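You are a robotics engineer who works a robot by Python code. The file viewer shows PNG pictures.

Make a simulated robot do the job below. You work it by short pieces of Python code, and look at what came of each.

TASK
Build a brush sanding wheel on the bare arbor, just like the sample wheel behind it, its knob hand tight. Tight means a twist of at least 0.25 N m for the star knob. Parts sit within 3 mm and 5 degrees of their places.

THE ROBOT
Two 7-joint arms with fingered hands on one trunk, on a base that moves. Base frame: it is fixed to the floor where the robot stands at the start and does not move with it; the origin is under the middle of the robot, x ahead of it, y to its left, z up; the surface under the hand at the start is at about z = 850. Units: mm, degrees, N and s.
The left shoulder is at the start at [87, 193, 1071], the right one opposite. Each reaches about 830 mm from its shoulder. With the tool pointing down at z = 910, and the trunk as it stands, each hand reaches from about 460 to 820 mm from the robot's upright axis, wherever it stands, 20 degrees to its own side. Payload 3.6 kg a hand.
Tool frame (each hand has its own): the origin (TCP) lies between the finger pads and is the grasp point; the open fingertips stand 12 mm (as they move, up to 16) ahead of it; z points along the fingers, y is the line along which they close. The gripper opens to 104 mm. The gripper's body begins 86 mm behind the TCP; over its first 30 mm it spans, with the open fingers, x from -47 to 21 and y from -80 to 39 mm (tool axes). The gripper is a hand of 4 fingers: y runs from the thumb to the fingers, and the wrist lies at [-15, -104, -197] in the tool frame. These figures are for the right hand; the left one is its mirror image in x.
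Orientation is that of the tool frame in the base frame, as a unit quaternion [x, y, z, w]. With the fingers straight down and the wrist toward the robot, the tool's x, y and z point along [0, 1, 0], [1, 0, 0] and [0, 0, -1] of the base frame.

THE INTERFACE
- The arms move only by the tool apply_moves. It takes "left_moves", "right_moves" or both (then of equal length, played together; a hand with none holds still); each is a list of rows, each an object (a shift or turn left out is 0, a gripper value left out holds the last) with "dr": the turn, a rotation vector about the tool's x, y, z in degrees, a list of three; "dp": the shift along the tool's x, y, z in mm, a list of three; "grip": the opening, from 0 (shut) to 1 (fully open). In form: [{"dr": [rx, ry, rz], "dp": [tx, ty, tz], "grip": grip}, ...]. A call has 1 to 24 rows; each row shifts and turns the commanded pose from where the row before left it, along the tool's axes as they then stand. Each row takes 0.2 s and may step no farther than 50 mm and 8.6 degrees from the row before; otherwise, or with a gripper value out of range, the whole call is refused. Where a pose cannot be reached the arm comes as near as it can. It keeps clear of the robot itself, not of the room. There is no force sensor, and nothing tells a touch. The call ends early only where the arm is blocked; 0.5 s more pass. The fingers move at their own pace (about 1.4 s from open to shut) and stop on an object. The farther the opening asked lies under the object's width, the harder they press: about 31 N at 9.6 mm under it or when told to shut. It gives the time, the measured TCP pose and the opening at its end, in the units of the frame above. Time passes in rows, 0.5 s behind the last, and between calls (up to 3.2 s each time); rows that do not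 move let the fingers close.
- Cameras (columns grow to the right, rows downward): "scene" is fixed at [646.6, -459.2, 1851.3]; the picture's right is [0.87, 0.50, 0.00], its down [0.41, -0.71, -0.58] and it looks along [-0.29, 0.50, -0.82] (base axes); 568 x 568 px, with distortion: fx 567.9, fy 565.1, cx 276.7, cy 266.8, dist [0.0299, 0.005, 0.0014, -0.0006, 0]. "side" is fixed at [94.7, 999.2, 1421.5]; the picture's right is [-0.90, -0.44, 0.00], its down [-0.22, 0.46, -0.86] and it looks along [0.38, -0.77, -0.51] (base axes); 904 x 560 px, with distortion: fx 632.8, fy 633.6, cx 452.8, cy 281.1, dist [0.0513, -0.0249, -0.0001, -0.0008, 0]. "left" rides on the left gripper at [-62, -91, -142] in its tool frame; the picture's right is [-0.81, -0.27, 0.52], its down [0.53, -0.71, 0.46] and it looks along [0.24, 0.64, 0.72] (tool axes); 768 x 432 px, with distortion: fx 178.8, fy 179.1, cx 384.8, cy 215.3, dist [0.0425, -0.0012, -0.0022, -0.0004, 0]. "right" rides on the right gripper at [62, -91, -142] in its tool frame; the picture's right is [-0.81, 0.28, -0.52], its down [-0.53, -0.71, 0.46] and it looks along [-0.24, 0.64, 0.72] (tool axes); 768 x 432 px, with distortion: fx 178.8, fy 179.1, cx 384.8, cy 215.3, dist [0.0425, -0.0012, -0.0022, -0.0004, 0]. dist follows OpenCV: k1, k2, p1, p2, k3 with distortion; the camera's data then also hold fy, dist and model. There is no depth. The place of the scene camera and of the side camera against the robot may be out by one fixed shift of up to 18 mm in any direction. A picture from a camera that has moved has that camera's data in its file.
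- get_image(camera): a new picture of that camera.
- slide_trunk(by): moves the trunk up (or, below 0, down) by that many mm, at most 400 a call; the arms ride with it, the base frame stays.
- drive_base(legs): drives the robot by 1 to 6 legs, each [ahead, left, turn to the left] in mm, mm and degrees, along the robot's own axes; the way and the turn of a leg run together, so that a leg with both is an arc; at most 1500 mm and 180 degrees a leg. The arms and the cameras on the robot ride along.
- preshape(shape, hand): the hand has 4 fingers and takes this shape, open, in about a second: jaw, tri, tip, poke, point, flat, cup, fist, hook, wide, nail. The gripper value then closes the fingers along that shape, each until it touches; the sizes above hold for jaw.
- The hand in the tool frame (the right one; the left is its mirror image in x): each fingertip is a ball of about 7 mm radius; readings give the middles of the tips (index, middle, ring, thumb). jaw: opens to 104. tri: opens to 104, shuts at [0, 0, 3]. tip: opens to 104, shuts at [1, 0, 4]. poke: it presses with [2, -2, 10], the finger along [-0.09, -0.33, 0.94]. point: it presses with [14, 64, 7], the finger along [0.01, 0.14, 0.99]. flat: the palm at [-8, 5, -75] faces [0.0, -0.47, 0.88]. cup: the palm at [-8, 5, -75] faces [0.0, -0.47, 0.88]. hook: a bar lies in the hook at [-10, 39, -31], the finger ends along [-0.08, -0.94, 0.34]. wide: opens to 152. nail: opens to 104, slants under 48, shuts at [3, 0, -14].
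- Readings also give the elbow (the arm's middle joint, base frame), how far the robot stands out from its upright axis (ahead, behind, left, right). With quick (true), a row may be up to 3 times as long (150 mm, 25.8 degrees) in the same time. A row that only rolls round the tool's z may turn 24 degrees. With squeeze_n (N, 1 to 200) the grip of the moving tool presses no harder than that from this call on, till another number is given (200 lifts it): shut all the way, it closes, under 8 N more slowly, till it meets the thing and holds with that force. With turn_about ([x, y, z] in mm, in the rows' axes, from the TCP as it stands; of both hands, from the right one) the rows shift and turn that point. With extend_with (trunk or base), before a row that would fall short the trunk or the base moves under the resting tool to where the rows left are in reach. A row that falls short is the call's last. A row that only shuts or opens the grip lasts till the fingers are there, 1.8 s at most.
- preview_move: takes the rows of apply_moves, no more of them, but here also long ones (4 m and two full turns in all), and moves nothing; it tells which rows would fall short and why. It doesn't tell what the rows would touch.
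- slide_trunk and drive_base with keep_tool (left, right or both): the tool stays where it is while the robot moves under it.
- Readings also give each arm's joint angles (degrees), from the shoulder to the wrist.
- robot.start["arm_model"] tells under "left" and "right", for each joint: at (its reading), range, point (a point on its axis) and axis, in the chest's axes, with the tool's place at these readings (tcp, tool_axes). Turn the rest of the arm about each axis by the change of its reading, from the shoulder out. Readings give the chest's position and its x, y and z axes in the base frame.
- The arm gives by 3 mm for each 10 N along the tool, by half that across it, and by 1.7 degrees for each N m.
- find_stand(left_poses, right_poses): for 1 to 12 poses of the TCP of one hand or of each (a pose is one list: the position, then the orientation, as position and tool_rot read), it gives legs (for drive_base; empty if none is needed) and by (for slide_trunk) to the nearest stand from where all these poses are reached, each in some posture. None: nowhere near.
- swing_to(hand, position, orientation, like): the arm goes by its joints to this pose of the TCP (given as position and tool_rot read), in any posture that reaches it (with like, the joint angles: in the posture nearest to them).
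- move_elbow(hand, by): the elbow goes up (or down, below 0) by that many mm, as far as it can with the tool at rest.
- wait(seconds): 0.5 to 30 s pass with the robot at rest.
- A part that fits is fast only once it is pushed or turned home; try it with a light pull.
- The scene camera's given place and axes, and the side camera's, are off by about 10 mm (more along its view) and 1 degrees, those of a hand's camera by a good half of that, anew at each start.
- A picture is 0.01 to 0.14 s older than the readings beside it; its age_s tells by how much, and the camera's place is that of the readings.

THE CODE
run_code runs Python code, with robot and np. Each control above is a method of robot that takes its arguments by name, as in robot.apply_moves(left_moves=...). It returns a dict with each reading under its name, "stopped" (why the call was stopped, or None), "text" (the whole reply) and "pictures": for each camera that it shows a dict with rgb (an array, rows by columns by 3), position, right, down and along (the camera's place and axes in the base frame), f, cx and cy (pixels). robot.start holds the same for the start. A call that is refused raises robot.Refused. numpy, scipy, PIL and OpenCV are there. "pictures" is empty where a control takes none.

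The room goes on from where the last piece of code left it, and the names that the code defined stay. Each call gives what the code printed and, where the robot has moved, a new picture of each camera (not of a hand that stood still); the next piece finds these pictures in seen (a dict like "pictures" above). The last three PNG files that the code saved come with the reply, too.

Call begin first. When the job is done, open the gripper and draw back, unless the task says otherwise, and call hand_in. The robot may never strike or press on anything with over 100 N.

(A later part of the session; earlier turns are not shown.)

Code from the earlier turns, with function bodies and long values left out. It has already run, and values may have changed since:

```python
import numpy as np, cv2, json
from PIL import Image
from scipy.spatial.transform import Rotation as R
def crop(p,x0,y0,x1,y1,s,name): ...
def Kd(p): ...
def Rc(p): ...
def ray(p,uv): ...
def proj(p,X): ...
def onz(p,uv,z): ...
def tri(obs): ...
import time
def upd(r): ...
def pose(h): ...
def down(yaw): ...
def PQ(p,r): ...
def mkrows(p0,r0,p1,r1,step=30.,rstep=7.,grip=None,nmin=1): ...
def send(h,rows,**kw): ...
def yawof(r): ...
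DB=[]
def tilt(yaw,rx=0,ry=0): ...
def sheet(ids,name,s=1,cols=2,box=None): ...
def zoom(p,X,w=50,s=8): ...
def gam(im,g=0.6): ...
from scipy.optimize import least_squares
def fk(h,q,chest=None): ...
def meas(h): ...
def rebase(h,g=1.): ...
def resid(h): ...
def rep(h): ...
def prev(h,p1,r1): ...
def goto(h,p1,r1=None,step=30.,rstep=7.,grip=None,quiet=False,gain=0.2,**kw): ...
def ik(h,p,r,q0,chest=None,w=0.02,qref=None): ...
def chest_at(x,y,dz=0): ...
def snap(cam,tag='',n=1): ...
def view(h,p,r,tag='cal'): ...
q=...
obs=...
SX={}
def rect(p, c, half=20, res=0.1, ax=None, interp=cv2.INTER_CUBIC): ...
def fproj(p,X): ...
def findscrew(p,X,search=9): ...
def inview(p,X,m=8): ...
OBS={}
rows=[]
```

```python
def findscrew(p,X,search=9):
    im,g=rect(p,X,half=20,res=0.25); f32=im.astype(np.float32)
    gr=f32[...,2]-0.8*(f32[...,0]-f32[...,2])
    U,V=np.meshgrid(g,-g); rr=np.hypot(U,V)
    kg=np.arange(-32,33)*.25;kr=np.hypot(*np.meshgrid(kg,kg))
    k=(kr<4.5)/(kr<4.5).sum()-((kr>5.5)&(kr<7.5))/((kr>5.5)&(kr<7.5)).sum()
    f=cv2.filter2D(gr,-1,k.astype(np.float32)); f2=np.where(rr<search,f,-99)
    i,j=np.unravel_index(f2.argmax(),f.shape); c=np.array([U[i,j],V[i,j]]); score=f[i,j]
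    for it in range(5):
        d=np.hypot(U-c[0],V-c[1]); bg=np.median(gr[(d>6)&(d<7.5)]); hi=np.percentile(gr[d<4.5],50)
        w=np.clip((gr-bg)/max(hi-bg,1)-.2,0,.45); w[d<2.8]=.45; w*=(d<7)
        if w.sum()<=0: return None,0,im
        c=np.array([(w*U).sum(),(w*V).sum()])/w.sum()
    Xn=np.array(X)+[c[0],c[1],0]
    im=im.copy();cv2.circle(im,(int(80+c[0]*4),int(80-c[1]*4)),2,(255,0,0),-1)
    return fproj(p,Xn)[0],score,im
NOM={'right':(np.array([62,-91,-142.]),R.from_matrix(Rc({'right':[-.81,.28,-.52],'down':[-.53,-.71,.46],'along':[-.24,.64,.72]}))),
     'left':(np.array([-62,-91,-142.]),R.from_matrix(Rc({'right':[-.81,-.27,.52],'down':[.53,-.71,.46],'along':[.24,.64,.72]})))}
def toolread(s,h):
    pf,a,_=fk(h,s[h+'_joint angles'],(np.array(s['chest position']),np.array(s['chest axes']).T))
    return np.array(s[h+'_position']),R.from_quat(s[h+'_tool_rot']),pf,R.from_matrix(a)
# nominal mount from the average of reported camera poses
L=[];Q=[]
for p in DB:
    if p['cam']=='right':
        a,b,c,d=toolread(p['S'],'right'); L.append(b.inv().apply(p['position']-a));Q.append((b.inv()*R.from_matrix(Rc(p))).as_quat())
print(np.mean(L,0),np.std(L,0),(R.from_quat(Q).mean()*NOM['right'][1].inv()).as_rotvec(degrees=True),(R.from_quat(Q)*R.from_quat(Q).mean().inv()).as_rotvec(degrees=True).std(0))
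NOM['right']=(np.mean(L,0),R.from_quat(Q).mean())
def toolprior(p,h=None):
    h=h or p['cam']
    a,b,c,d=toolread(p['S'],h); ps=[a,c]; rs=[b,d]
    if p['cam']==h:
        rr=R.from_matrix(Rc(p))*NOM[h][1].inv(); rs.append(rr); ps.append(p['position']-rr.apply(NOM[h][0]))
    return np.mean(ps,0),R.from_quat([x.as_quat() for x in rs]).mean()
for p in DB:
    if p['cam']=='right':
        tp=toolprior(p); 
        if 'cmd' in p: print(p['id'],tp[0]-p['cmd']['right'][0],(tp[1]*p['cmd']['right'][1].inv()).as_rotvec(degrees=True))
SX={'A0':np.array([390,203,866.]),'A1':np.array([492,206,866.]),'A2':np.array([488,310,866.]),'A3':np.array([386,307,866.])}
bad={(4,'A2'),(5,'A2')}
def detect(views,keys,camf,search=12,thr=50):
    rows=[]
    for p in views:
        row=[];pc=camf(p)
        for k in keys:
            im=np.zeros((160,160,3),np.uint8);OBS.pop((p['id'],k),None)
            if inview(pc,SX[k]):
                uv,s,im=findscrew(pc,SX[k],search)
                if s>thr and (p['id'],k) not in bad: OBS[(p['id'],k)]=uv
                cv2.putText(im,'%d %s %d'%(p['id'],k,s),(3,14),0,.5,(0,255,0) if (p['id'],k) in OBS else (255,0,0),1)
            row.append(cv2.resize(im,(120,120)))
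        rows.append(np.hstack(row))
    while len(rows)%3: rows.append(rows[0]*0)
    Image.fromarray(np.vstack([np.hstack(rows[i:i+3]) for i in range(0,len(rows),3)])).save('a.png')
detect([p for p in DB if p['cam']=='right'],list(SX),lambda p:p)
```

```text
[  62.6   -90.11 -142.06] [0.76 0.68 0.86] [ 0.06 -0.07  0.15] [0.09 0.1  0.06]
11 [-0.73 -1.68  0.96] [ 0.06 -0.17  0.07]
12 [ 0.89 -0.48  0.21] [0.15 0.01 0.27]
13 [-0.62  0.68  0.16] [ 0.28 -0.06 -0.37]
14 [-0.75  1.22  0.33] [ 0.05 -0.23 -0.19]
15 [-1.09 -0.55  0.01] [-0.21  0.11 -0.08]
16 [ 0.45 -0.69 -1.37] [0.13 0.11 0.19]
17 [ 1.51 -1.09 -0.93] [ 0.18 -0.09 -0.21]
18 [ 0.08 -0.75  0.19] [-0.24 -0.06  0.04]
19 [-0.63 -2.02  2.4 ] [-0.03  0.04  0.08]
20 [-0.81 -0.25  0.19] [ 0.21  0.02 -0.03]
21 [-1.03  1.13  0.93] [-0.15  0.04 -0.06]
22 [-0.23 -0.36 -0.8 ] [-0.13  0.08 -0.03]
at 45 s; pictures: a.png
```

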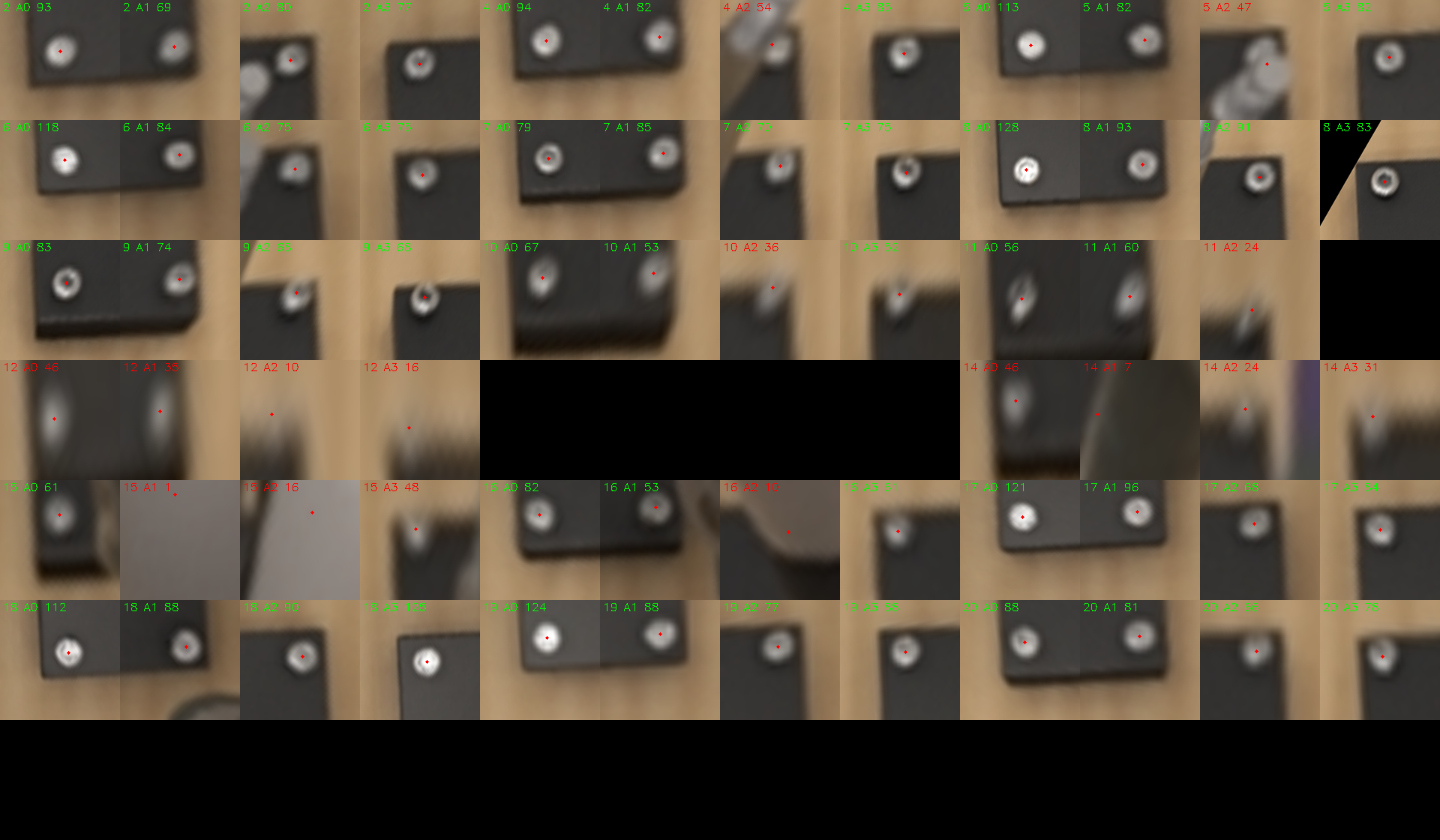

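```python
HE={'right':np.zeros(6),'left':np.zeros(6),'scene':np.zeros(6),'side':np.zeros(6)}
def mkcam(p,pos,rot):
    q=dict(p); M=rot.as_matrix(); q['position']=pos;q['right'],q['down'],q['along']=M.T; q['M']=M; return q
_Rc=Rc
def Rc(p): return p['M'] if 'M' in p else _Rc(p)
def camof(p,he=None,d=None,tp=None):
    c=p['cam']; he=HE[c] if he is None else he
    if c in('scene','side'):
        return mkcam(p,p['position']+he[:3],R.from_rotvec(he[3:],degrees=True)*R.from_matrix(Rc(p)))
    if tp is None:
        if 'tp' not in p: p['tp']=toolprior(p)
        tp=p['tp']
    t,r=tp
    if d is None: d=p.get('d',np.zeros(6))
    t=t+d[:3]; r=R.from_rotvec(d[3:],degrees=True)*r
    return mkcam(p,t+r.apply(NOM[c][0]+he[:3]),r*R.from_rotvec(he[3:],degrees=True)*NOM[c][1])
def ba1():
    ids=sorted({i for i,k in OBS if DB[i]['cam']=='right'}); keys=list(SX)
    def f(x):
        he=x[:6];X=x[6:6+3*len(keys)].reshape(-1,3);D=x[6+3*len(keys):].reshape(-1,6);res=[he[:3]/6,he[3:]/.6]
        for i,d in zip(ids,D):
            c=camof(DB[i],he,d); uv=fproj(c,X)
            for j,k in enumerate(keys):
                if (i,k) in OBS: res.append((uv[j]-OBS[(i,k)])/0.25)
            res+= [d[:3]/.8,d[3:]/.15]
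        res.append((X[:4,2]-X[:4,2].mean())/.1)
        return np.concatenate(res)
    x0=np.r_[HE['right'],np.ravel([SX[k] for k in keys]),np.zeros(6*len(ids))]
    s=least_squares(f,x0,loss='soft_l1',f_scale=2)
    C=np.linalg.inv(s.jac.T@s.jac); sd=np.sqrt(np.diag(C))
    print('cost',s.cost,len(s.fun)-len(x0)); print('he',s.x[:6],sd[:6])
    HE['right']=s.x[:6]
    for j,k in enumerate(keys): SX[k]=s.x[6+3*j:9+3*j]; print(k,SX[k],sd[6+3*j:9+3*j])
    for i,d in zip(ids,s.x[6+3*len(keys):].reshape(-1,6)):
        DB[i]['d']=d; p=DB[i]
        print(i,d, (np.r_[p['cmd']['right'][0]-p['tp'][0],(p['cmd']['right'][1]*p['tp'][1].inv()).as_rotvec(degrees=True)] if 'cmd' in p else ''))
ba1()
A=np.array([SX['A%d'%i] for i in range(4)]); print(A.mean(0),np.linalg.norm(A-np.roll(A,1,0),axis=1))
```

```text
cost 9.79054061981995 94
he [ 1.06 -4.78  3.35 -0.44  0.14  0.33] [0.81 0.76 2.03 0.13 0.12 0.14]
A0 [389.83 207.32 865.05] [0.53 0.52 1.95]
A1 [489.54 211.52 865.06] [0.54 0.53 1.95]
A2 [485.31 311.1  865.07] [0.67 0.67 1.96]
A3 [385.75 306.73 865.06] [0.65 0.67 1.96]
2 [-0.03 -0.08  0.05 -0.01 -0.01  0.04] 
4 [ 0.06 -0.2  -0.07 -0.04 -0.03  0.05] 
5 [-0.57  0.08 -0.04 -0.01  0.04  0.04] 
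6 [ 0.46  0.1   0.14  0.02 -0.04 -0.04] 
7 [ 0.08 -0.43  0.21  0.02  0.04 -0.05] 
8 [ 0.03  0.19 -0.21  0.01  0.03 -0.01] 
9 [ 0.24  0.13  0.13 -0.05 -0.01 -0.05] 
10 [ 0.5  -0.05  0.28  0.   -0.03 -0.12] 
11 [-0.27 -0.09  0.17  0.04  0.04  0.06] [ 0.73  1.68 -0.96 -0.06  0.17 -0.07]
15 [ 0.    0.17  0.2   0.03  0.01 -0.01] [ 1.09  0.55 -0.01  0.21 -0.11  0.08]
16 [-0.29 -0.1  -0.24  0.01  0.04 -0.06] [-0.45  0.69  1.37 -0.13 -0.11 -0.19]
17 [ 0.13 -0.18  0.1  -0.01 -0.03  0.03] [-1.51  1.09  0.93 -0.18  0.09  0.21]
18 [-0.18  0.29 -0.69  0.04 -0.    0.02] [-0.08  0.75 -0.19  0.24  0.06 -0.04]
19 [-0.39 -0.06 -0.19 -0.03  0.02  0.06] [ 0.63  2.02 -2.4   0.03 -0.04 -0.08]
20 [ 0.2   0.22  0.11  0.05 -0.02  0.  ] [ 0.81  0.25 -0.19 -0.21 -0.02  0.03]
[437.61 259.17 865.06] [99.49 99.8  99.67 99.66]
at 45 s; pictures: none, as the robot has not moved
```

```python
n0=len(DB)
goto('right',[480,-80,1030],down(45),gain=0)
for p,r in [([430,400,1100],down(-30)),([480,330,1010],down(-45)),([470,280,1010],down(-80)),([470,330,1010],down(-115)),([500,270,1010],down(-15)),([520,370,960],down(-45)),([480,480,980],down(-70)),([480,580,980],down(-50)),([540,370,990],tilt(-60,-25,0)),([480,340,1020],tilt(-60,15,-15))]:
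    view('left',p,r)
sheet(range(n0,len(DB)),'a.png',1,4,(250,0,650,432))
```

```text
R t 46.3 cmd [ 480.  -80. 1030.] yaw 45.0 res [ 0.36 -0.78 -2.11] [ 0.39 -0.07 -0.23] gap 103.9 j [142.9, 50.9, -83.3, 117.1, 95.3, -69.0, 25.7]
L t 47.7 cmd [ 430.  400. 1100.] yaw -30.0 res [-0.07  1.76  0.11] [0.04 0.45 0.13] gap 103.7 j [47.0, 103.3, 16.6, 97.7, 119.2, -81.7, -15.4]
  id 25 cam in cmd tool [ -61.28  -90.14 -142.4 ] [ -33.18  -47.83 -142.75]
L t 49.1 cmd [ 480.  330. 1010.] yaw -45.0 res [ 0.09  0.63 -2.69] [0.3  0.02 0.03] gap 103.7 j [21.1, 109.1, 22.0, 103.1, 127.0, -60.6, -29.5]
  id 26 cam in cmd tool [ -61.31  -90.16 -139.3 ] [ -33.71  -47.88 -142.49]
L t 50.6 cmd [ 470.  280. 1010.] yaw -80.0 res [ 1.67 -0.73 -0.47] [ 0.13 -0.25 -0.3 ] gap 103.7 j [2.3, 117.3, 36.8, 95.3, 145.9, -71.8, -65.1]
  id 27 cam in cmd tool [ -61.38  -90.13 -140.9 ] [ -33.39  -48.21 -142.21]
L t 52.1 cmd [ 470.  330. 1010.] yaw -115.0 res [1.03 0.42 0.54] [-0.28 -0.19 -0.1 ] gap 103.7 j [-11.6, 124.6, 44.1, 74.0, 150.5, -99.5, -103.2]
  id 28 cam in cmd tool [ -62.31  -92.21 -139.9 ] [ -33.69  -48.42 -142.23]
L t 55.5 cmd [ 500.  270. 1010.] yaw -15.0 res [-0.14  0.09  0.74] [-0.05  0.06  0.33] gap 103.7 j [25.9, 133.1, 9.1, 116.9, 116.1, -35.1, 20.3]
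  id 29 cam in cmd tool [ -62.46  -89.38 -141.6 ] [ -33.48  -48.1  -142.73]
L t 57.0 cmd [520. 370. 960.] yaw -45.0 res [0.63 1.15 2.01] [-0.1  -0.34 -0.05] gap 103.7 j [5.5, 111.1, 25.9, 91.1, 133.0, -56.1, -43.4]
  id 30 cam in cmd tool [ -62.3   -91.99 -143.4 ] [ -33.74  -48.56 -142.36]
L t 58.3 cmd [480. 480. 980.] yaw -70.0 res [ 0.63 -0.06  0.27] [-0.17 -0.09 -0.12] gap 103.7 j [-6.8, 112.5, 34.4, 59.1, 145.9, -89.3, -86.7]
  id 31 cam in cmd tool [ -60.61  -91.66 -142.  ] [ -33.51  -48.42 -142.34]
L t 59.7 cmd [480. 580. 980.] yaw -50.0 res [ 0.31  0.02 -1.09] [-0.25  0.07  0.14] gap 103.7 j [-21.3, 115.3, 42.4, 30.1, 147.6, -93.6, -86.8]
  id 32 cam in cmd tool [ -61.23  -90.54 -140.2 ] [ -33.39  -48.4  -142.71]
L t 61.7 cmd [540. 370. 990.] yaw -60.0 res [ 0.88  2.11 -1.2 ] [-0.13  0.04  0.18] gap 103.7 j [-17.5, 105.5, 48.6, 74.7, 160.1, -66.0, -77.8]
  id 33 cam in cmd tool [ -59.31  -91.04 -140.43] [ -33.56  -48.41 -142.65]
L t 63.6 cmd [ 480.  340. 1020.] yaw -62.0 res [ 1.12  0.27 -1.1 ] [ 0.03 -0.14  0.04] gap 103.7 j [-5.7, 124.8, 39.4, 76.1, 142.4, -87.1, -46.7]
  id 34 cam in cmd tool [ -60.79  -90.54 -141.36] [ -33.59  -48.3  -142.39]
at 64 s; pictures: scene, right, left, side, a.png
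```

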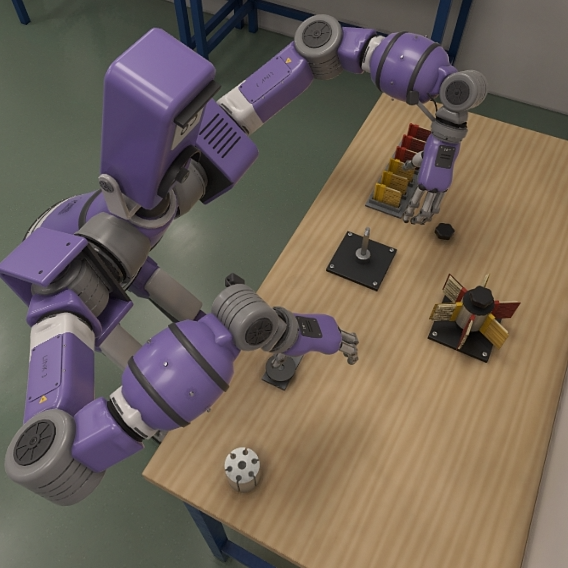

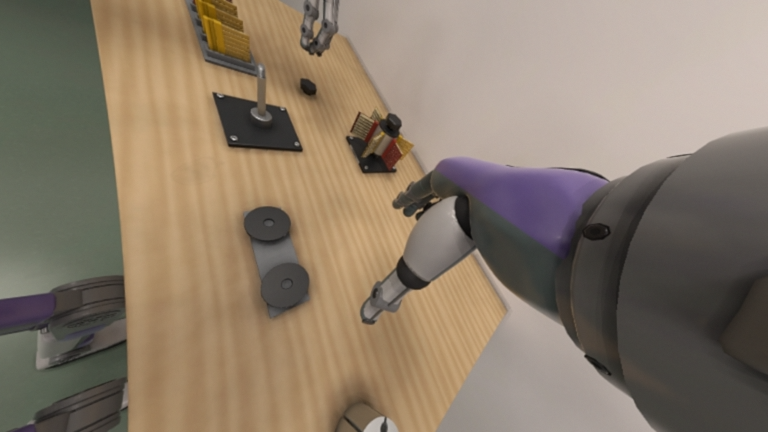

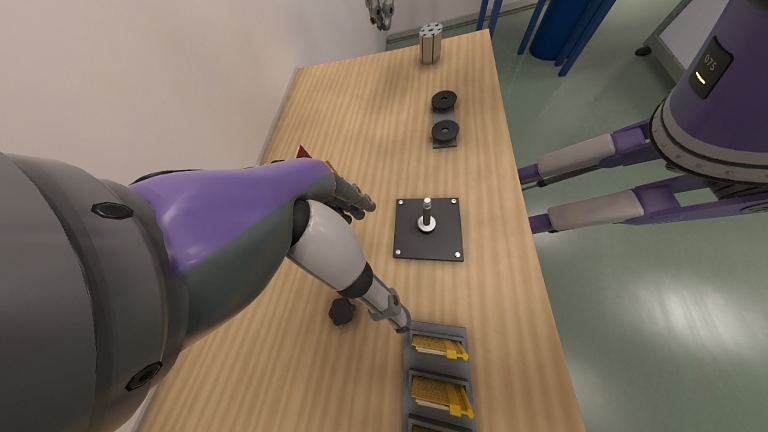

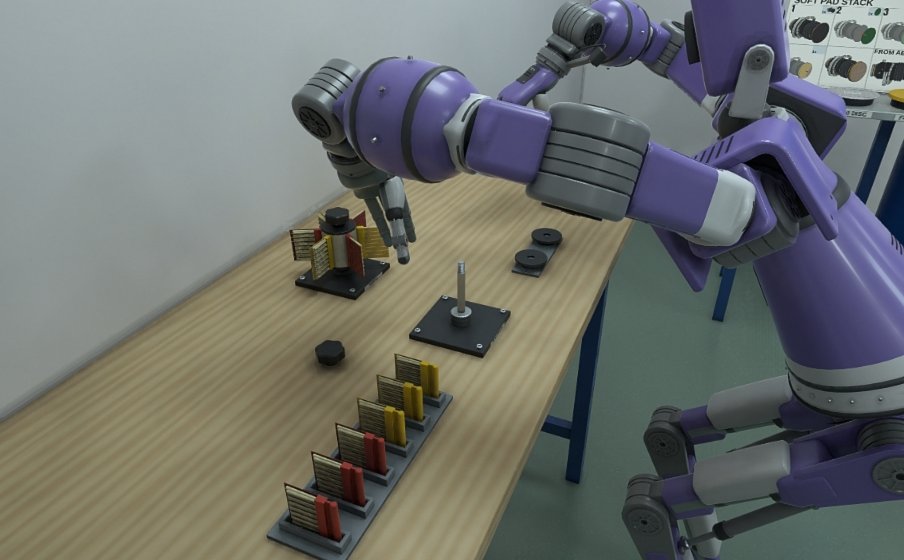

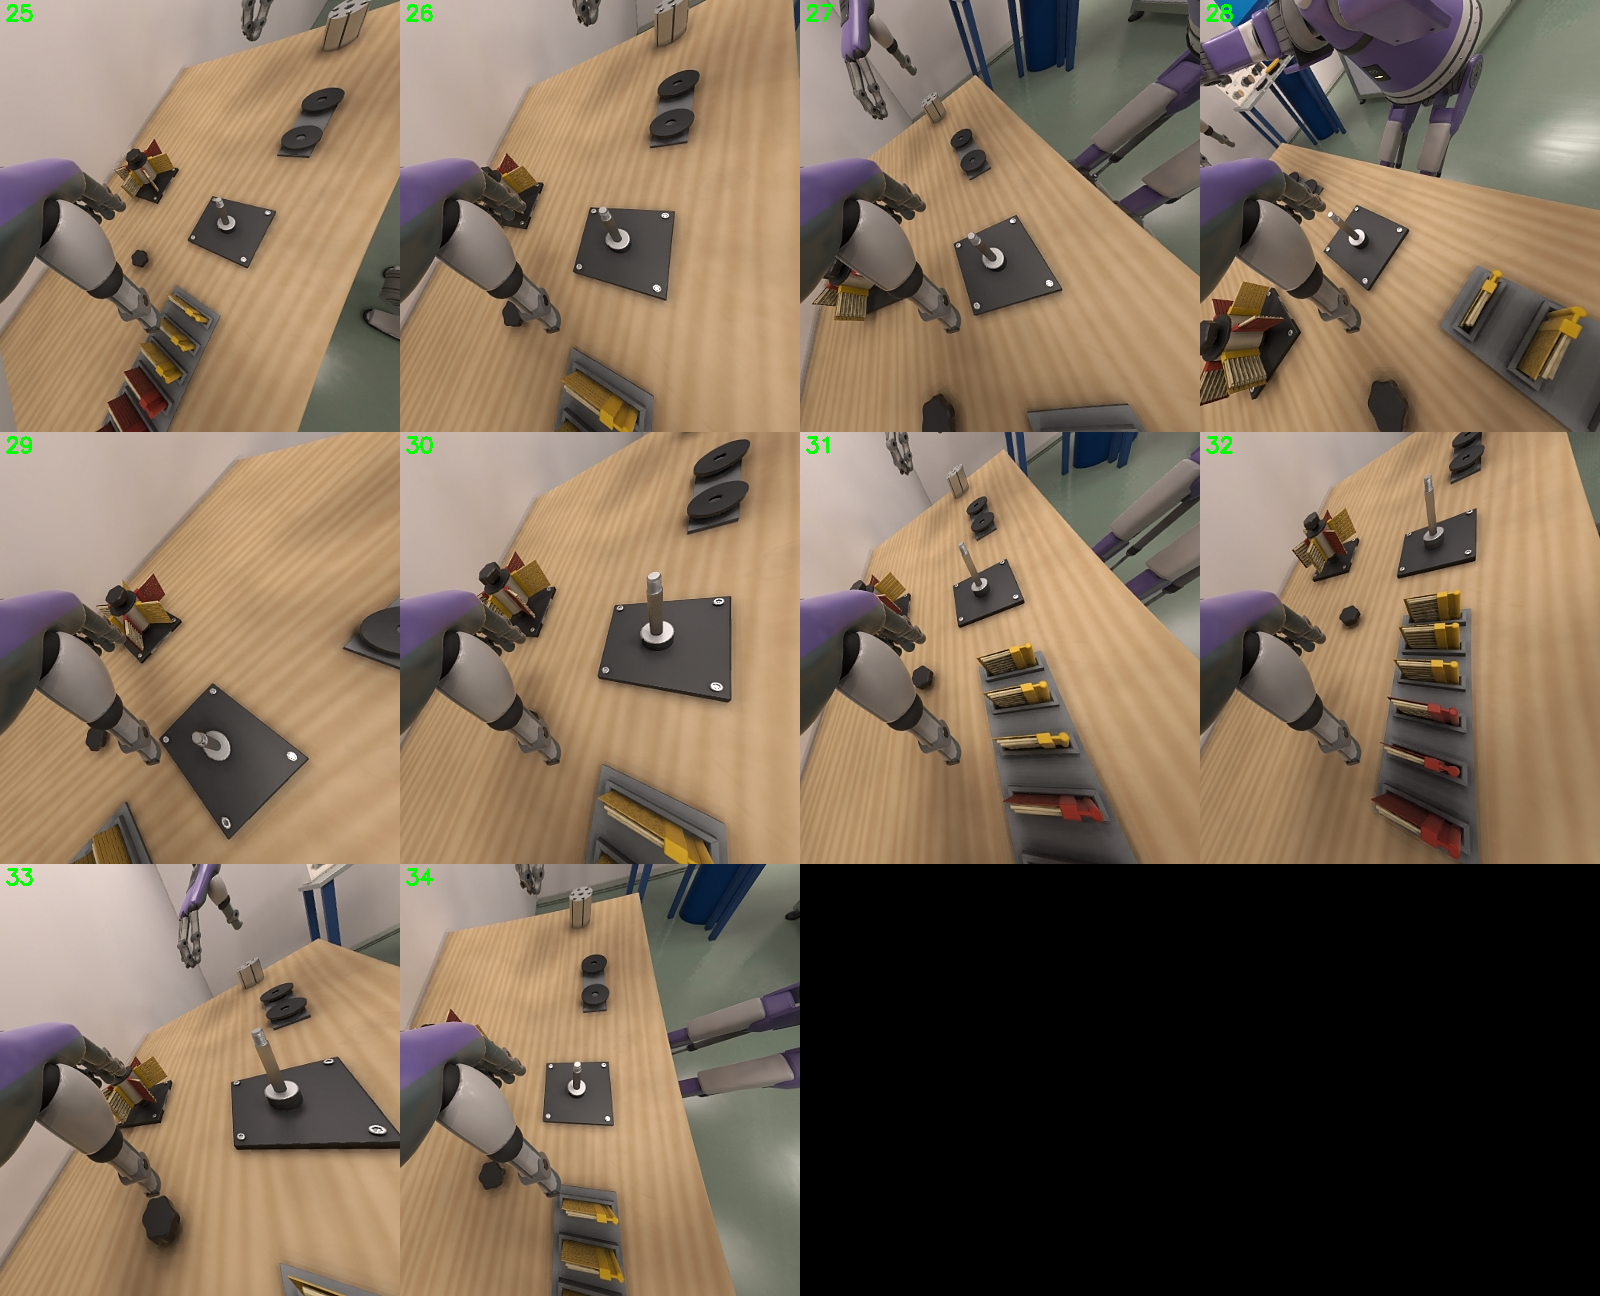

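```python
L=[];Q=[]
for p in DB:
    if p['cam']=='left':
        a,b,c,d=toolread(p['S'],'left'); L.append(b.inv().apply(p['position']-a));Q.append((b.inv()*R.from_matrix(Rc(p))).as_quat())
print(np.mean(L,0),np.std(L,0))
NOM['left']=(np.mean(L,0),R.from_quat(Q).mean())
bad|={(25,'A1'),(27,'A1')}
detect([p for p in DB if p['cam'] in('left','scene','side')],['A0','A1','A2','A3'],camof,search=14)
Image.fromarray(np.hstack([rect(camof(DB[i]),[690,215,865],110,0.4)[0] for i in (9,22,0)])).save('b.png')
```

```text
[ -62.39  -90.25 -141.16] [0.89 0.81 0.87]
at 64 s; pictures: a.png, b.png
```

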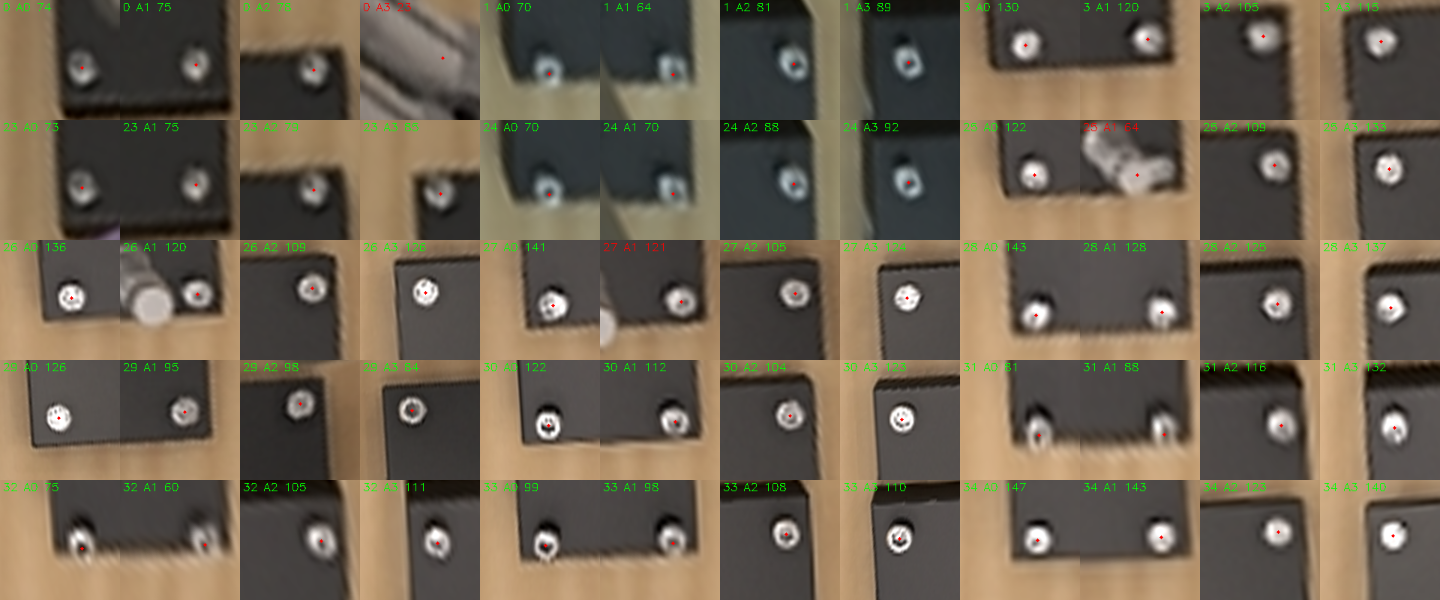

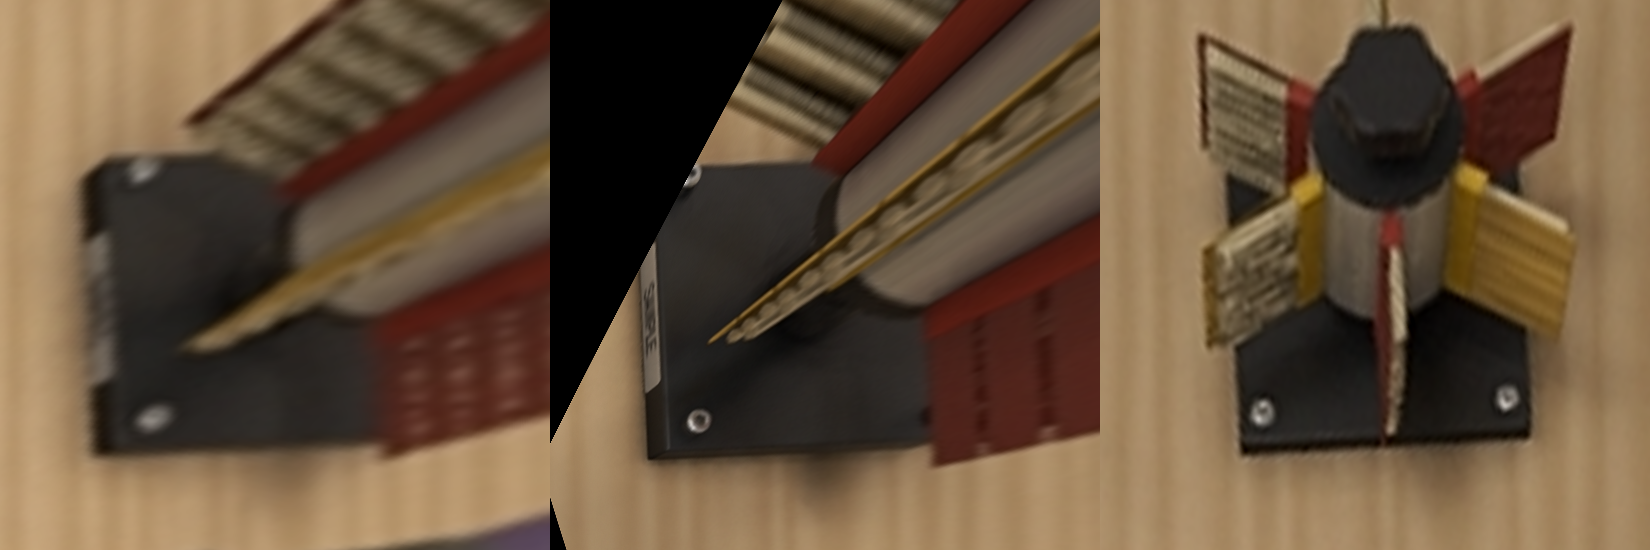

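```python
bad.discard((27,'A1'))
SX['B0']=np.array([640.5,157.5,865.]);SX['B1']=np.array([740.4,161.7,865.]);SX['B2']=np.array([736.2,261.6,865.]);SX['B3']=np.array([636.3,257.4,865.])
def ba2(sq=True,verbose=True):
    ids=sorted({i for i,k in OBS if DB[i]['cam'] in('right','left')}); fix=sorted({i for i,k in OBS if DB[i]['cam'] in('scene','side')}); keys=list(SX); cams=['right','left','scene','side']
    nk=len(keys)
    ob={i:[(j,OBS[(i,k)]) for j,k in enumerate(keys) if (i,k) in OBS] for i in ids+fix}
    def f(x,show=False):
        H=dict(zip(cams,x[:24].reshape(4,6)));X=x[24:24+3*nk].reshape(-1,3);D=x[24+3*nk:].reshape(-1,6);res=[]
        for c in cams: res+=[H[c][:3]/(4 if c in('left','right') else 12),H[c][3:]/(.5 if c in('left','right') else 1)]
        for i,d in list(zip(ids,D))+[(i,None) for i in fix]:
            c=camof(DB[i],H[DB[i]['cam']],d); uv=fproj(c,X)
            rr=[(uv[j]-o)/0.25 for j,o in ob[i]]; res+=rr
            if show and np.abs(rr).max()>2.5: print(i,[(keys[j],np.round(uv[j]-o,1)) for j,o in ob[i]])
            if d is not None: res+= [d[:3]/.4,d[3:]/.06]
        res.append((X[:8,2]-X[:8,2].mean())/.1)
        for a in (0,4):
            Y=X[a:a+4]; e=np.linalg.norm(Y-np.roll(Y,1,0),axis=1); 
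            res.append((e-(100 if sq else e.mean()))/.05); res.append([(np.linalg.norm(Y[0]-Y[2])-np.linalg.norm(Y[1]-Y[3]))/.05])
        return np.concatenate(res)
    x0=np.r_[np.ravel([HE[c] for c in cams]),np.ravel([SX[k] for k in keys]),np.ravel([DB[i].get('d',np.zeros(6)) for i in ids])]
    s=least_squares(f,x0,loss='soft_l1',f_scale=2,max_nfev=25)
    C=np.linalg.inv(s.jac.T@s.jac); sd=np.sqrt(np.diag(C)); f(s.x,True)
    print('cost',s.cost,len(s.fun)-len(x0))
    for j,c in enumerate(cams): HE[c]=s.x[6*j:6*j+6]; print(c,HE[c],sd[6*j:6*j+6])
    for j,k in enumerate(keys): SX[k]=s.x[24+3*j:27+3*j]; print(k,SX[k],sd[24+3*j:27+3*j])
    D=s.x[24+3*nk:].reshape(-1,6); print('d std',D.std(0))
    for i,d in zip(ids,D): DB[i]['d']=d
t0=time.time();ba2(False);print(time.time()-t0)
detect([p for p in DB if p['id'] not in(12,13,14,15,11)],['B0','B1','B2','B3'],camof,search=9,thr=55)
```

```text
code20:23: RuntimeWarning: invalid value encountered in sqrt
  C=np.linalg.inv(s.jac.T@s.jac); sd=np.sqrt(np.diag(C)); f(s.x,True)
cost 38.836050565470785 210
right [ 0.59 -4.63  3.88 -0.4   0.21  0.32] [0.49 0.46 0.77 0.08 0.07 0.06]
left [ 0.73  1.55  6.71  0.03 -0.55  0.95] [0.61 0.57 0.78 0.09 0.09 0.07]
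scene [  0.13 -12.6   15.67   0.04   0.43  -0.42] [7.7  6.04 7.45 0.38 0.36 0.21]
side [ -4.97 -18.23  -3.25   0.64  -0.19   0.42] [3.43 2.7  3.9  0.21 0.21 0.16]
A0 [389.96 207.28 864.16] [0.23 0.22 0.72]
A1 [489.71 211.46 864.15] [0.23 0.22 0.71]
A2 [485.53 311.22 864.14] [0.25 0.24 0.72]
A3 [385.77 307.03 864.06] [0.25 0.24 0.72]
B0 [556.58 220.03 864.13] [11434413.87  8543808.57        0.72]
B1 [636.16 138.91 864.13] [13108579.39         nan        0.72]
B2 [717.28 218.48 864.13] [       nan 3026443.23       0.72]
B3 [637.71 299.61 864.13] [       nan 7104406.34       0.72]
d std [0.25 0.23 0.11 0.02 0.01 0.02]
16.271697998046875
at 64 s; pictures: a.png
```

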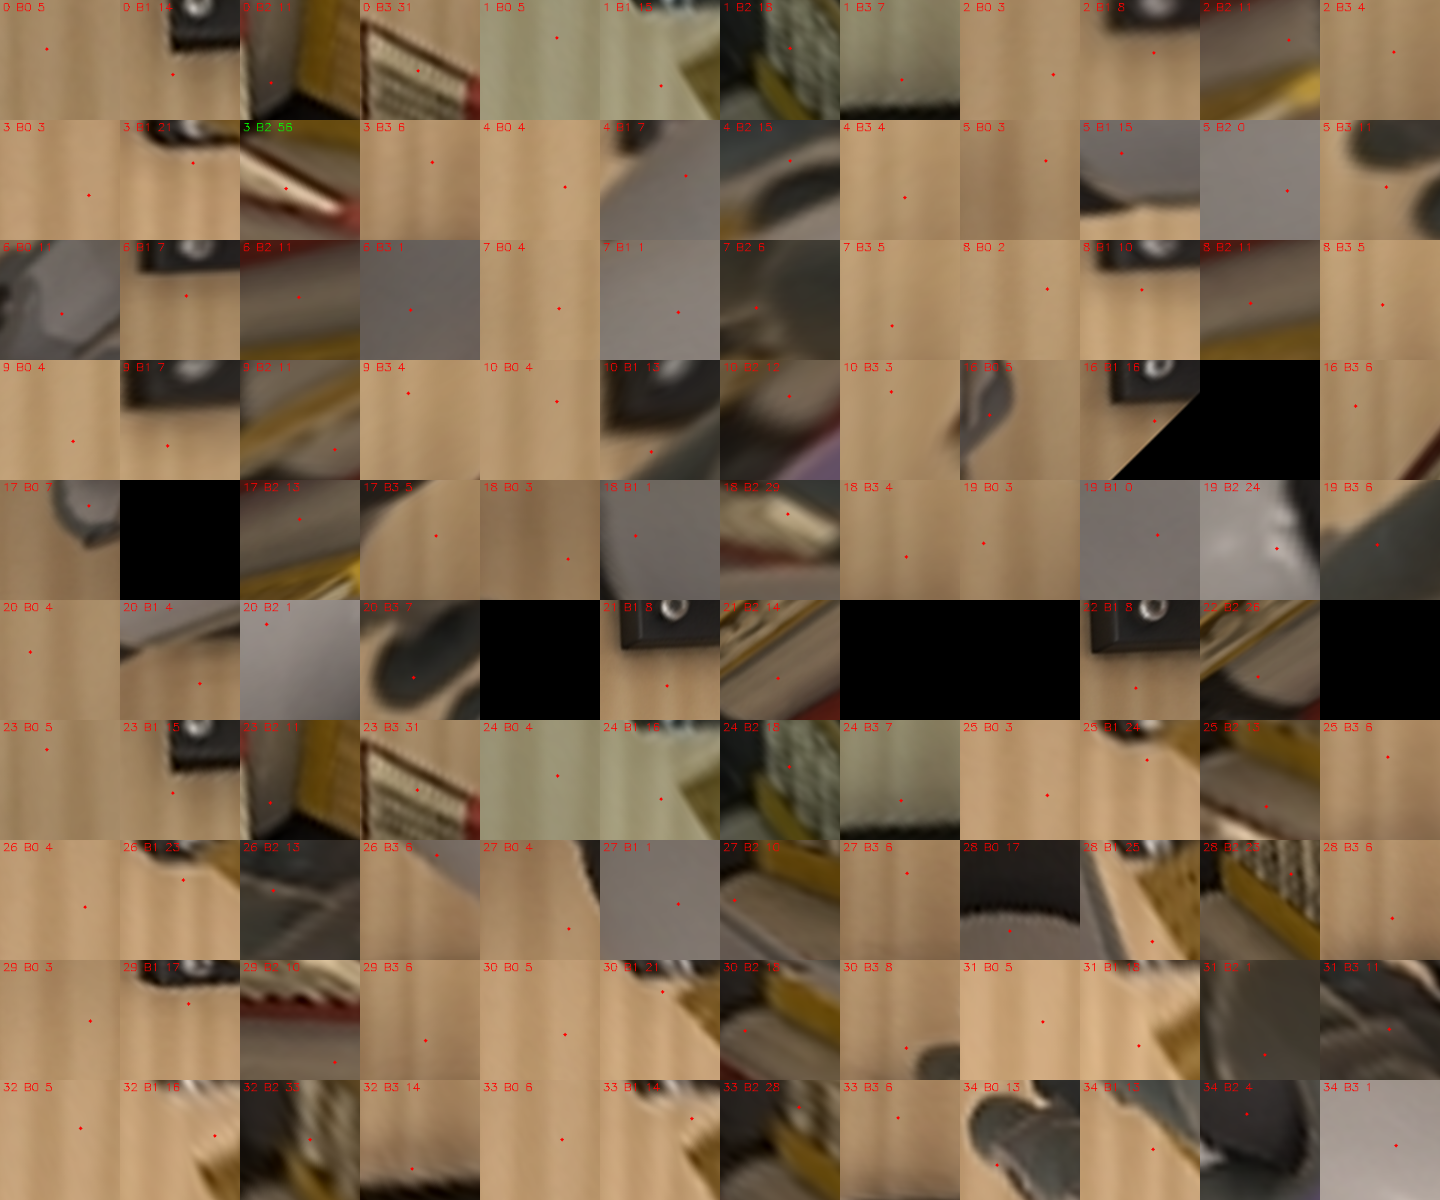

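```python
SX['B0']=np.array([640.5,157.5,864.]);SX['B1']=np.array([740.4,161.7,864.]);SX['B2']=np.array([736.2,261.6,864.]);SX['B3']=np.array([636.3,257.4,864.])
detect([p for p in DB if p['id'] not in(12,13,14,15,11)],['B0','B1','B2','B3'],camof,search=9,thr=55)
```

```text
at 64 s; pictures: a.png
```

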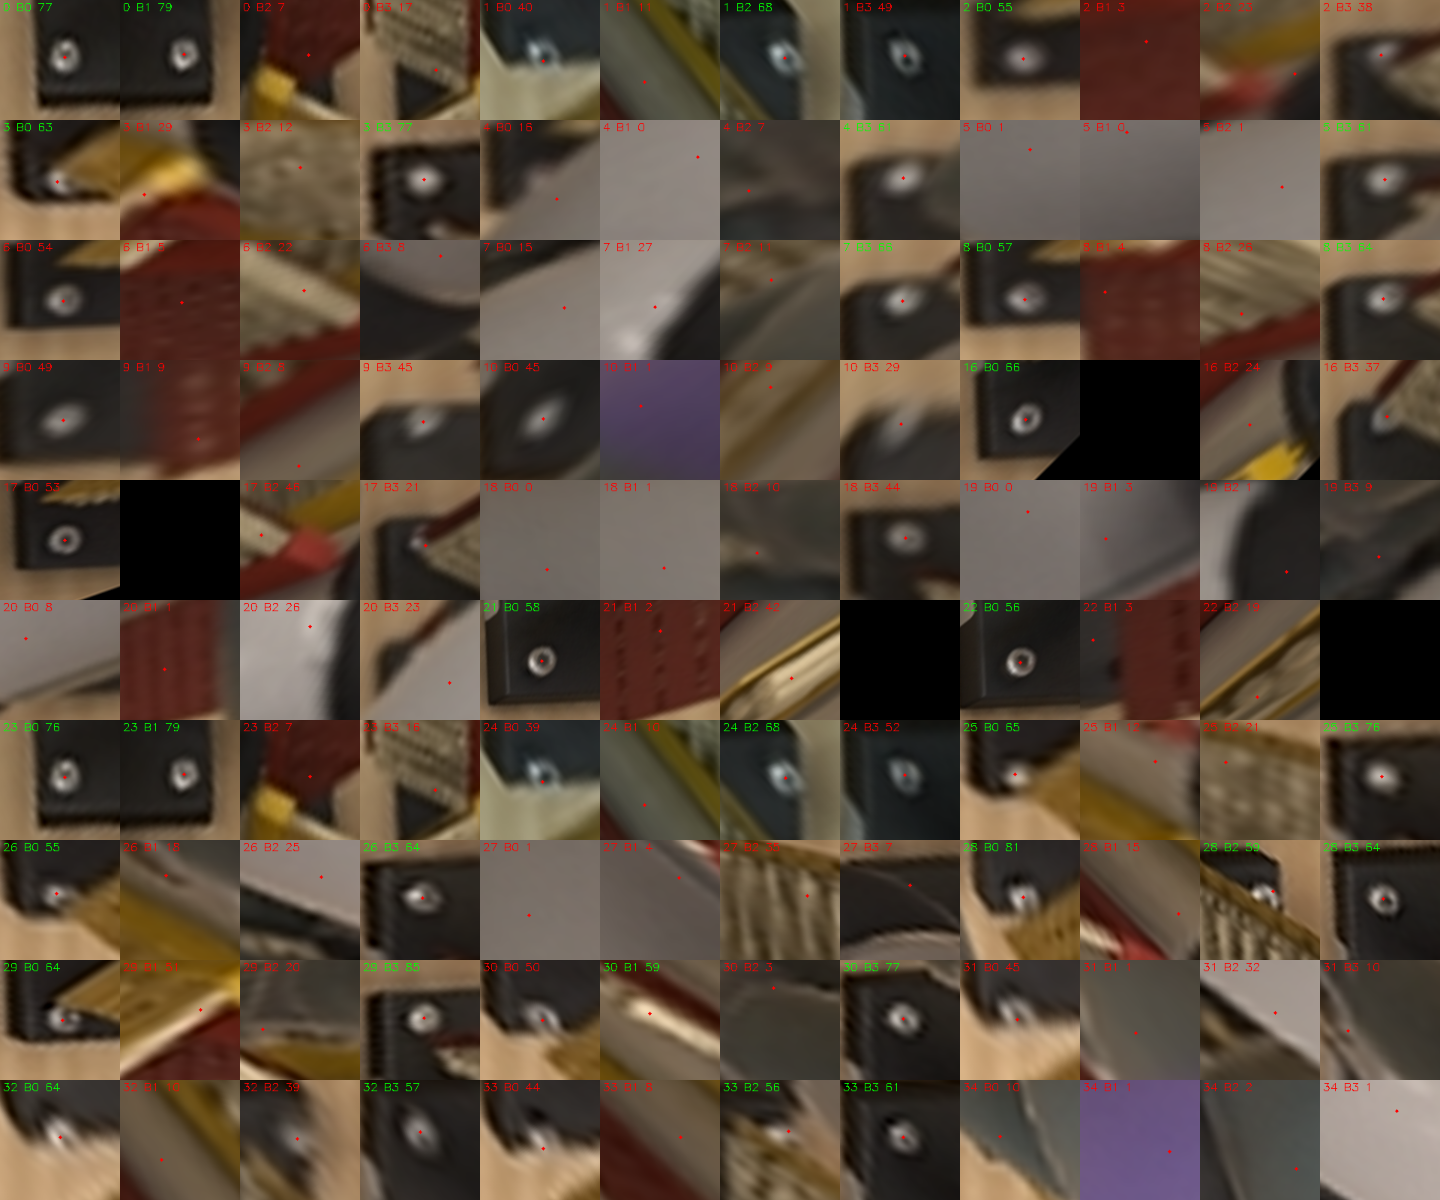

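```python
good=[(0,'B0'),(0,'B1'),(1,'B2'),(1,'B3'),(2,'B0'),(3,'B3'),(4,'B3'),(5,'B3'),(6,'B0'),(7,'B3'),(8,'B0'),(8,'B3'),(9,'B0'),(10,'B0'),(16,'B0'),(17,'B0'),(18,'B3'),(21,'B0'),(22,'B0'),(23,'B0'),(23,'B1'),(24,'B2'),(24,'B3'),(25,'B3'),(26,'B3'),(28,'B3'),(29,'B3'),(30,'B3'),(32,'B3'),(33,'B3')]
for k in list(OBS):
    if k[1][0]=='B': del OBS[k]
for i,k in good: OBS[(i,k)]=findscrew(camof(DB[i]),SX[k],6)[0]
ba2(False)
AX=np.mean([SX['A%d'%i] for i in range(4)],0);print(AX)
def grid(im,g,c=(0,0),step=10,col=(0,255,0),lab=True):
    im=im.copy();res=g[1]-g[0];n=len(g)
    for t in np.arange(np.ceil((c[0]+g[0])/step)*step,c[0]+g[-1],step):
        x=int(round((t-c[0]-g[0])/res))
        im[::6,x]=col
        if lab: cv2.putText(im,'%g'%t,(x+2,12),0,.4,col,1)
    for t in np.arange(np.ceil((c[1]+g[0])/step)*step,c[1]+g[-1],step):
        y=int(round((g[-1]-(t-c[1]))/res))
        im[y,::6]=col
        if lab: cv2.putText(im,'%g'%t,(2,y-2),0,.4,col,1)
    return im
def top(i,c,half=40,res=.16,step=10,g_=0.8):
    p=camof(DB[i]) if isinstance(i,(int,np.integer)) else i
    im,g=rect(p,c,half,res); im=grid(gam(im,g_),g,c[:2],step); cv2.putText(im,str(p['id']),(len(g)-40,len(g)-8),0,.6,(255,0,255),2); return im
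def sidev(i,c,half=60,res=.2,step=10,a=None,g_=0.8):
    p=camof(DB[i]) if isinstance(i,(int,np.integer)) else i
    if a is None:
        d=np.array(c)-p['position'];d[2]=0;d/=np.linalg.norm(d);a=np.array([d[1],-d[0],0])
    im,g=rect(p,c,half,res,(np.array(a),np.array([0,0,1.]))); im=grid(gam(im,g_),g,(0,c[2]),step); cv2.putText(im,str(p['id']),(len(g)-40,len(g)-8),0,.6,(255,0,255),2); return im
def save(ims,name='a.png',cols=3):
    ims=list(ims); cols=min(cols,len(ims))
    while len(ims)%cols: ims.append(ims[0]*0)
    Image.fromarray(np.vstack([np.hstack(ims[i:i+cols]) for i in range(0,len(ims),cols)])).save(name)
save([sidev(i,[AX[0],AX[1],920],65,.25) for i in (33,32,9,30,24,7)])
```

```text
cost 49.66499698995552 270
right [ 0.73 -4.64  4.72 -0.42  0.19  0.35] [0.37 0.37 0.52 0.06 0.06 0.05]
left [ 0.47  1.1   7.56 -0.05 -0.47  0.98] [0.55 0.51 0.56 0.08 0.08 0.06]
scene [ -0.04 -14.65  15.99   0.05   0.55  -0.62] [6.57 5.34 4.57 0.31 0.28 0.17]
side [ -4.41 -18.26  -5.87   0.59  -0.27   0.35] [2.22 2.65 3.2  0.2  0.11 0.13]
A0 [389.93 207.32 863.4 ] [0.22 0.21 0.52]
A1 [489.67 211.44 863.41] [0.22 0.21 0.52]
A2 [485.56 311.19 863.39] [0.24 0.23 0.52]
A3 [385.81 307.06 863.29] [0.24 0.23 0.52]
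B0 [641.88 157.45 863.34] [0.35 0.27 0.52]
B1 [742.09 161.6  863.36] [0.42 0.47 0.53]
B2 [737.96 261.81 863.36] [0.44 0.46 0.52]
B3 [637.74 257.69 863.29] [0.34 0.29 0.52]
d std [0.26 0.21 0.14 0.02 0.01 0.02]
[437.74 259.25 863.37]
at 64 s; pictures: a.png
```

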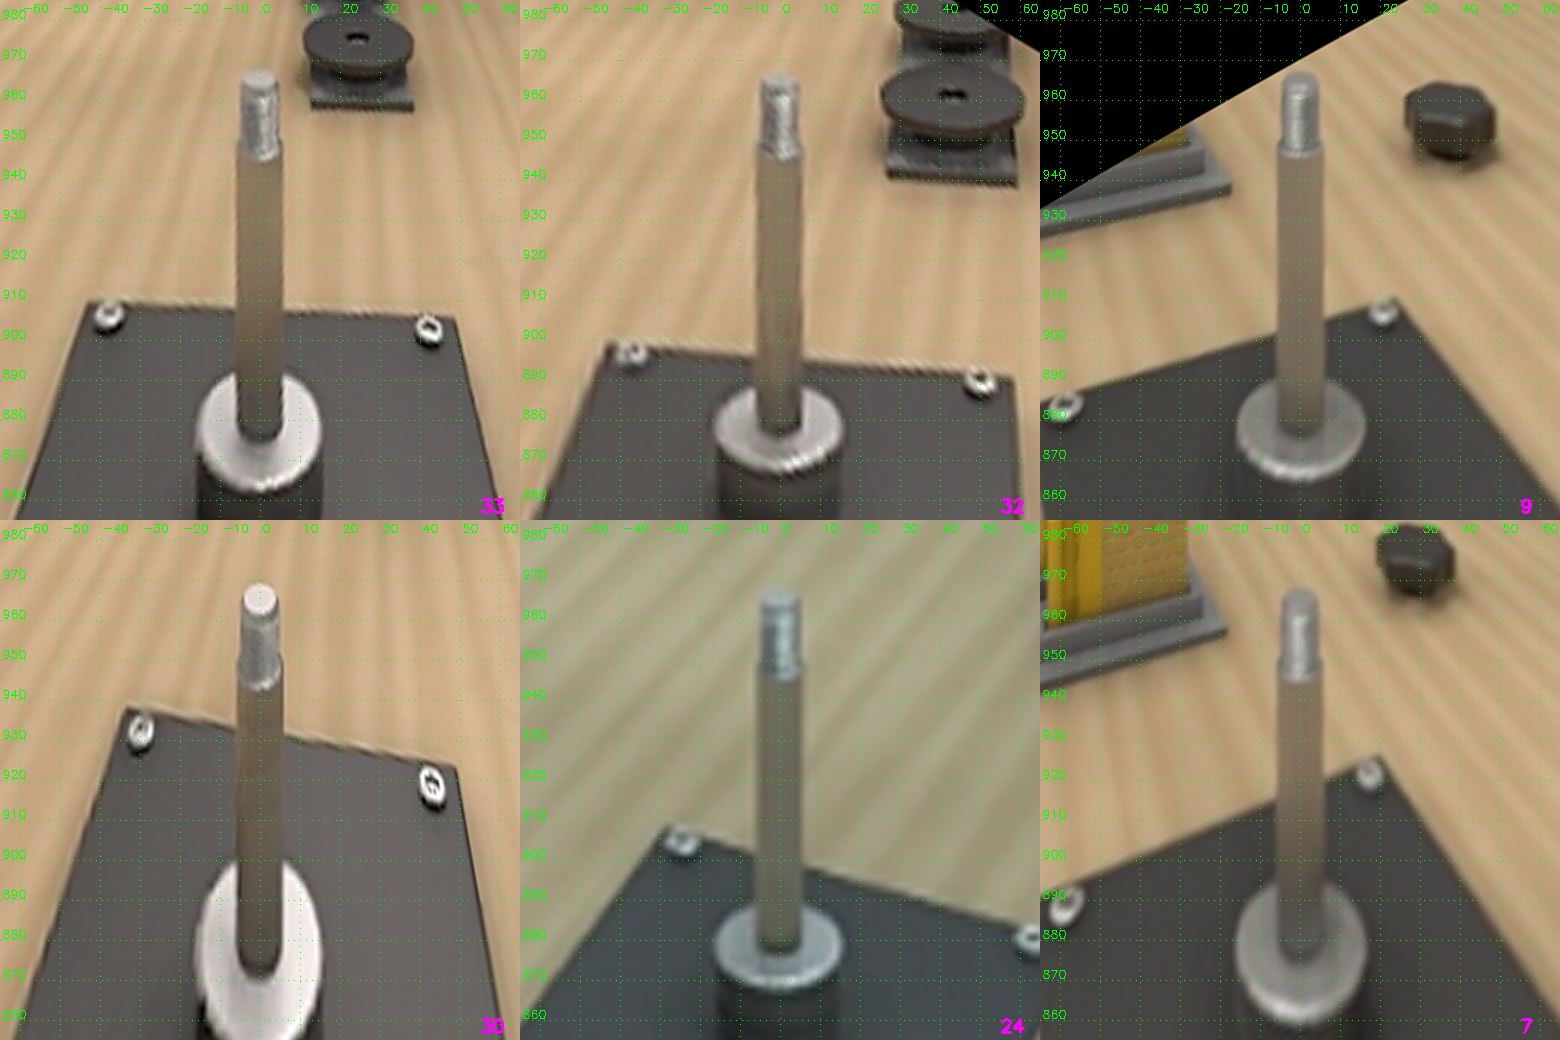

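```python
save([top(i,[408,42,873],40,.16) for i in (7,9,10,15,26,30)],'a.png')
save([top(i,[410,-52,873],40,.16) for i in (9,10,14,15,11,23)],'b.png')
save([top(i,[452,-245,914],40,.16) for i in (11,12,13,23,2,24)],'c.png')
```

```text
at 64 s; pictures: a.png, b.png, c.png
```

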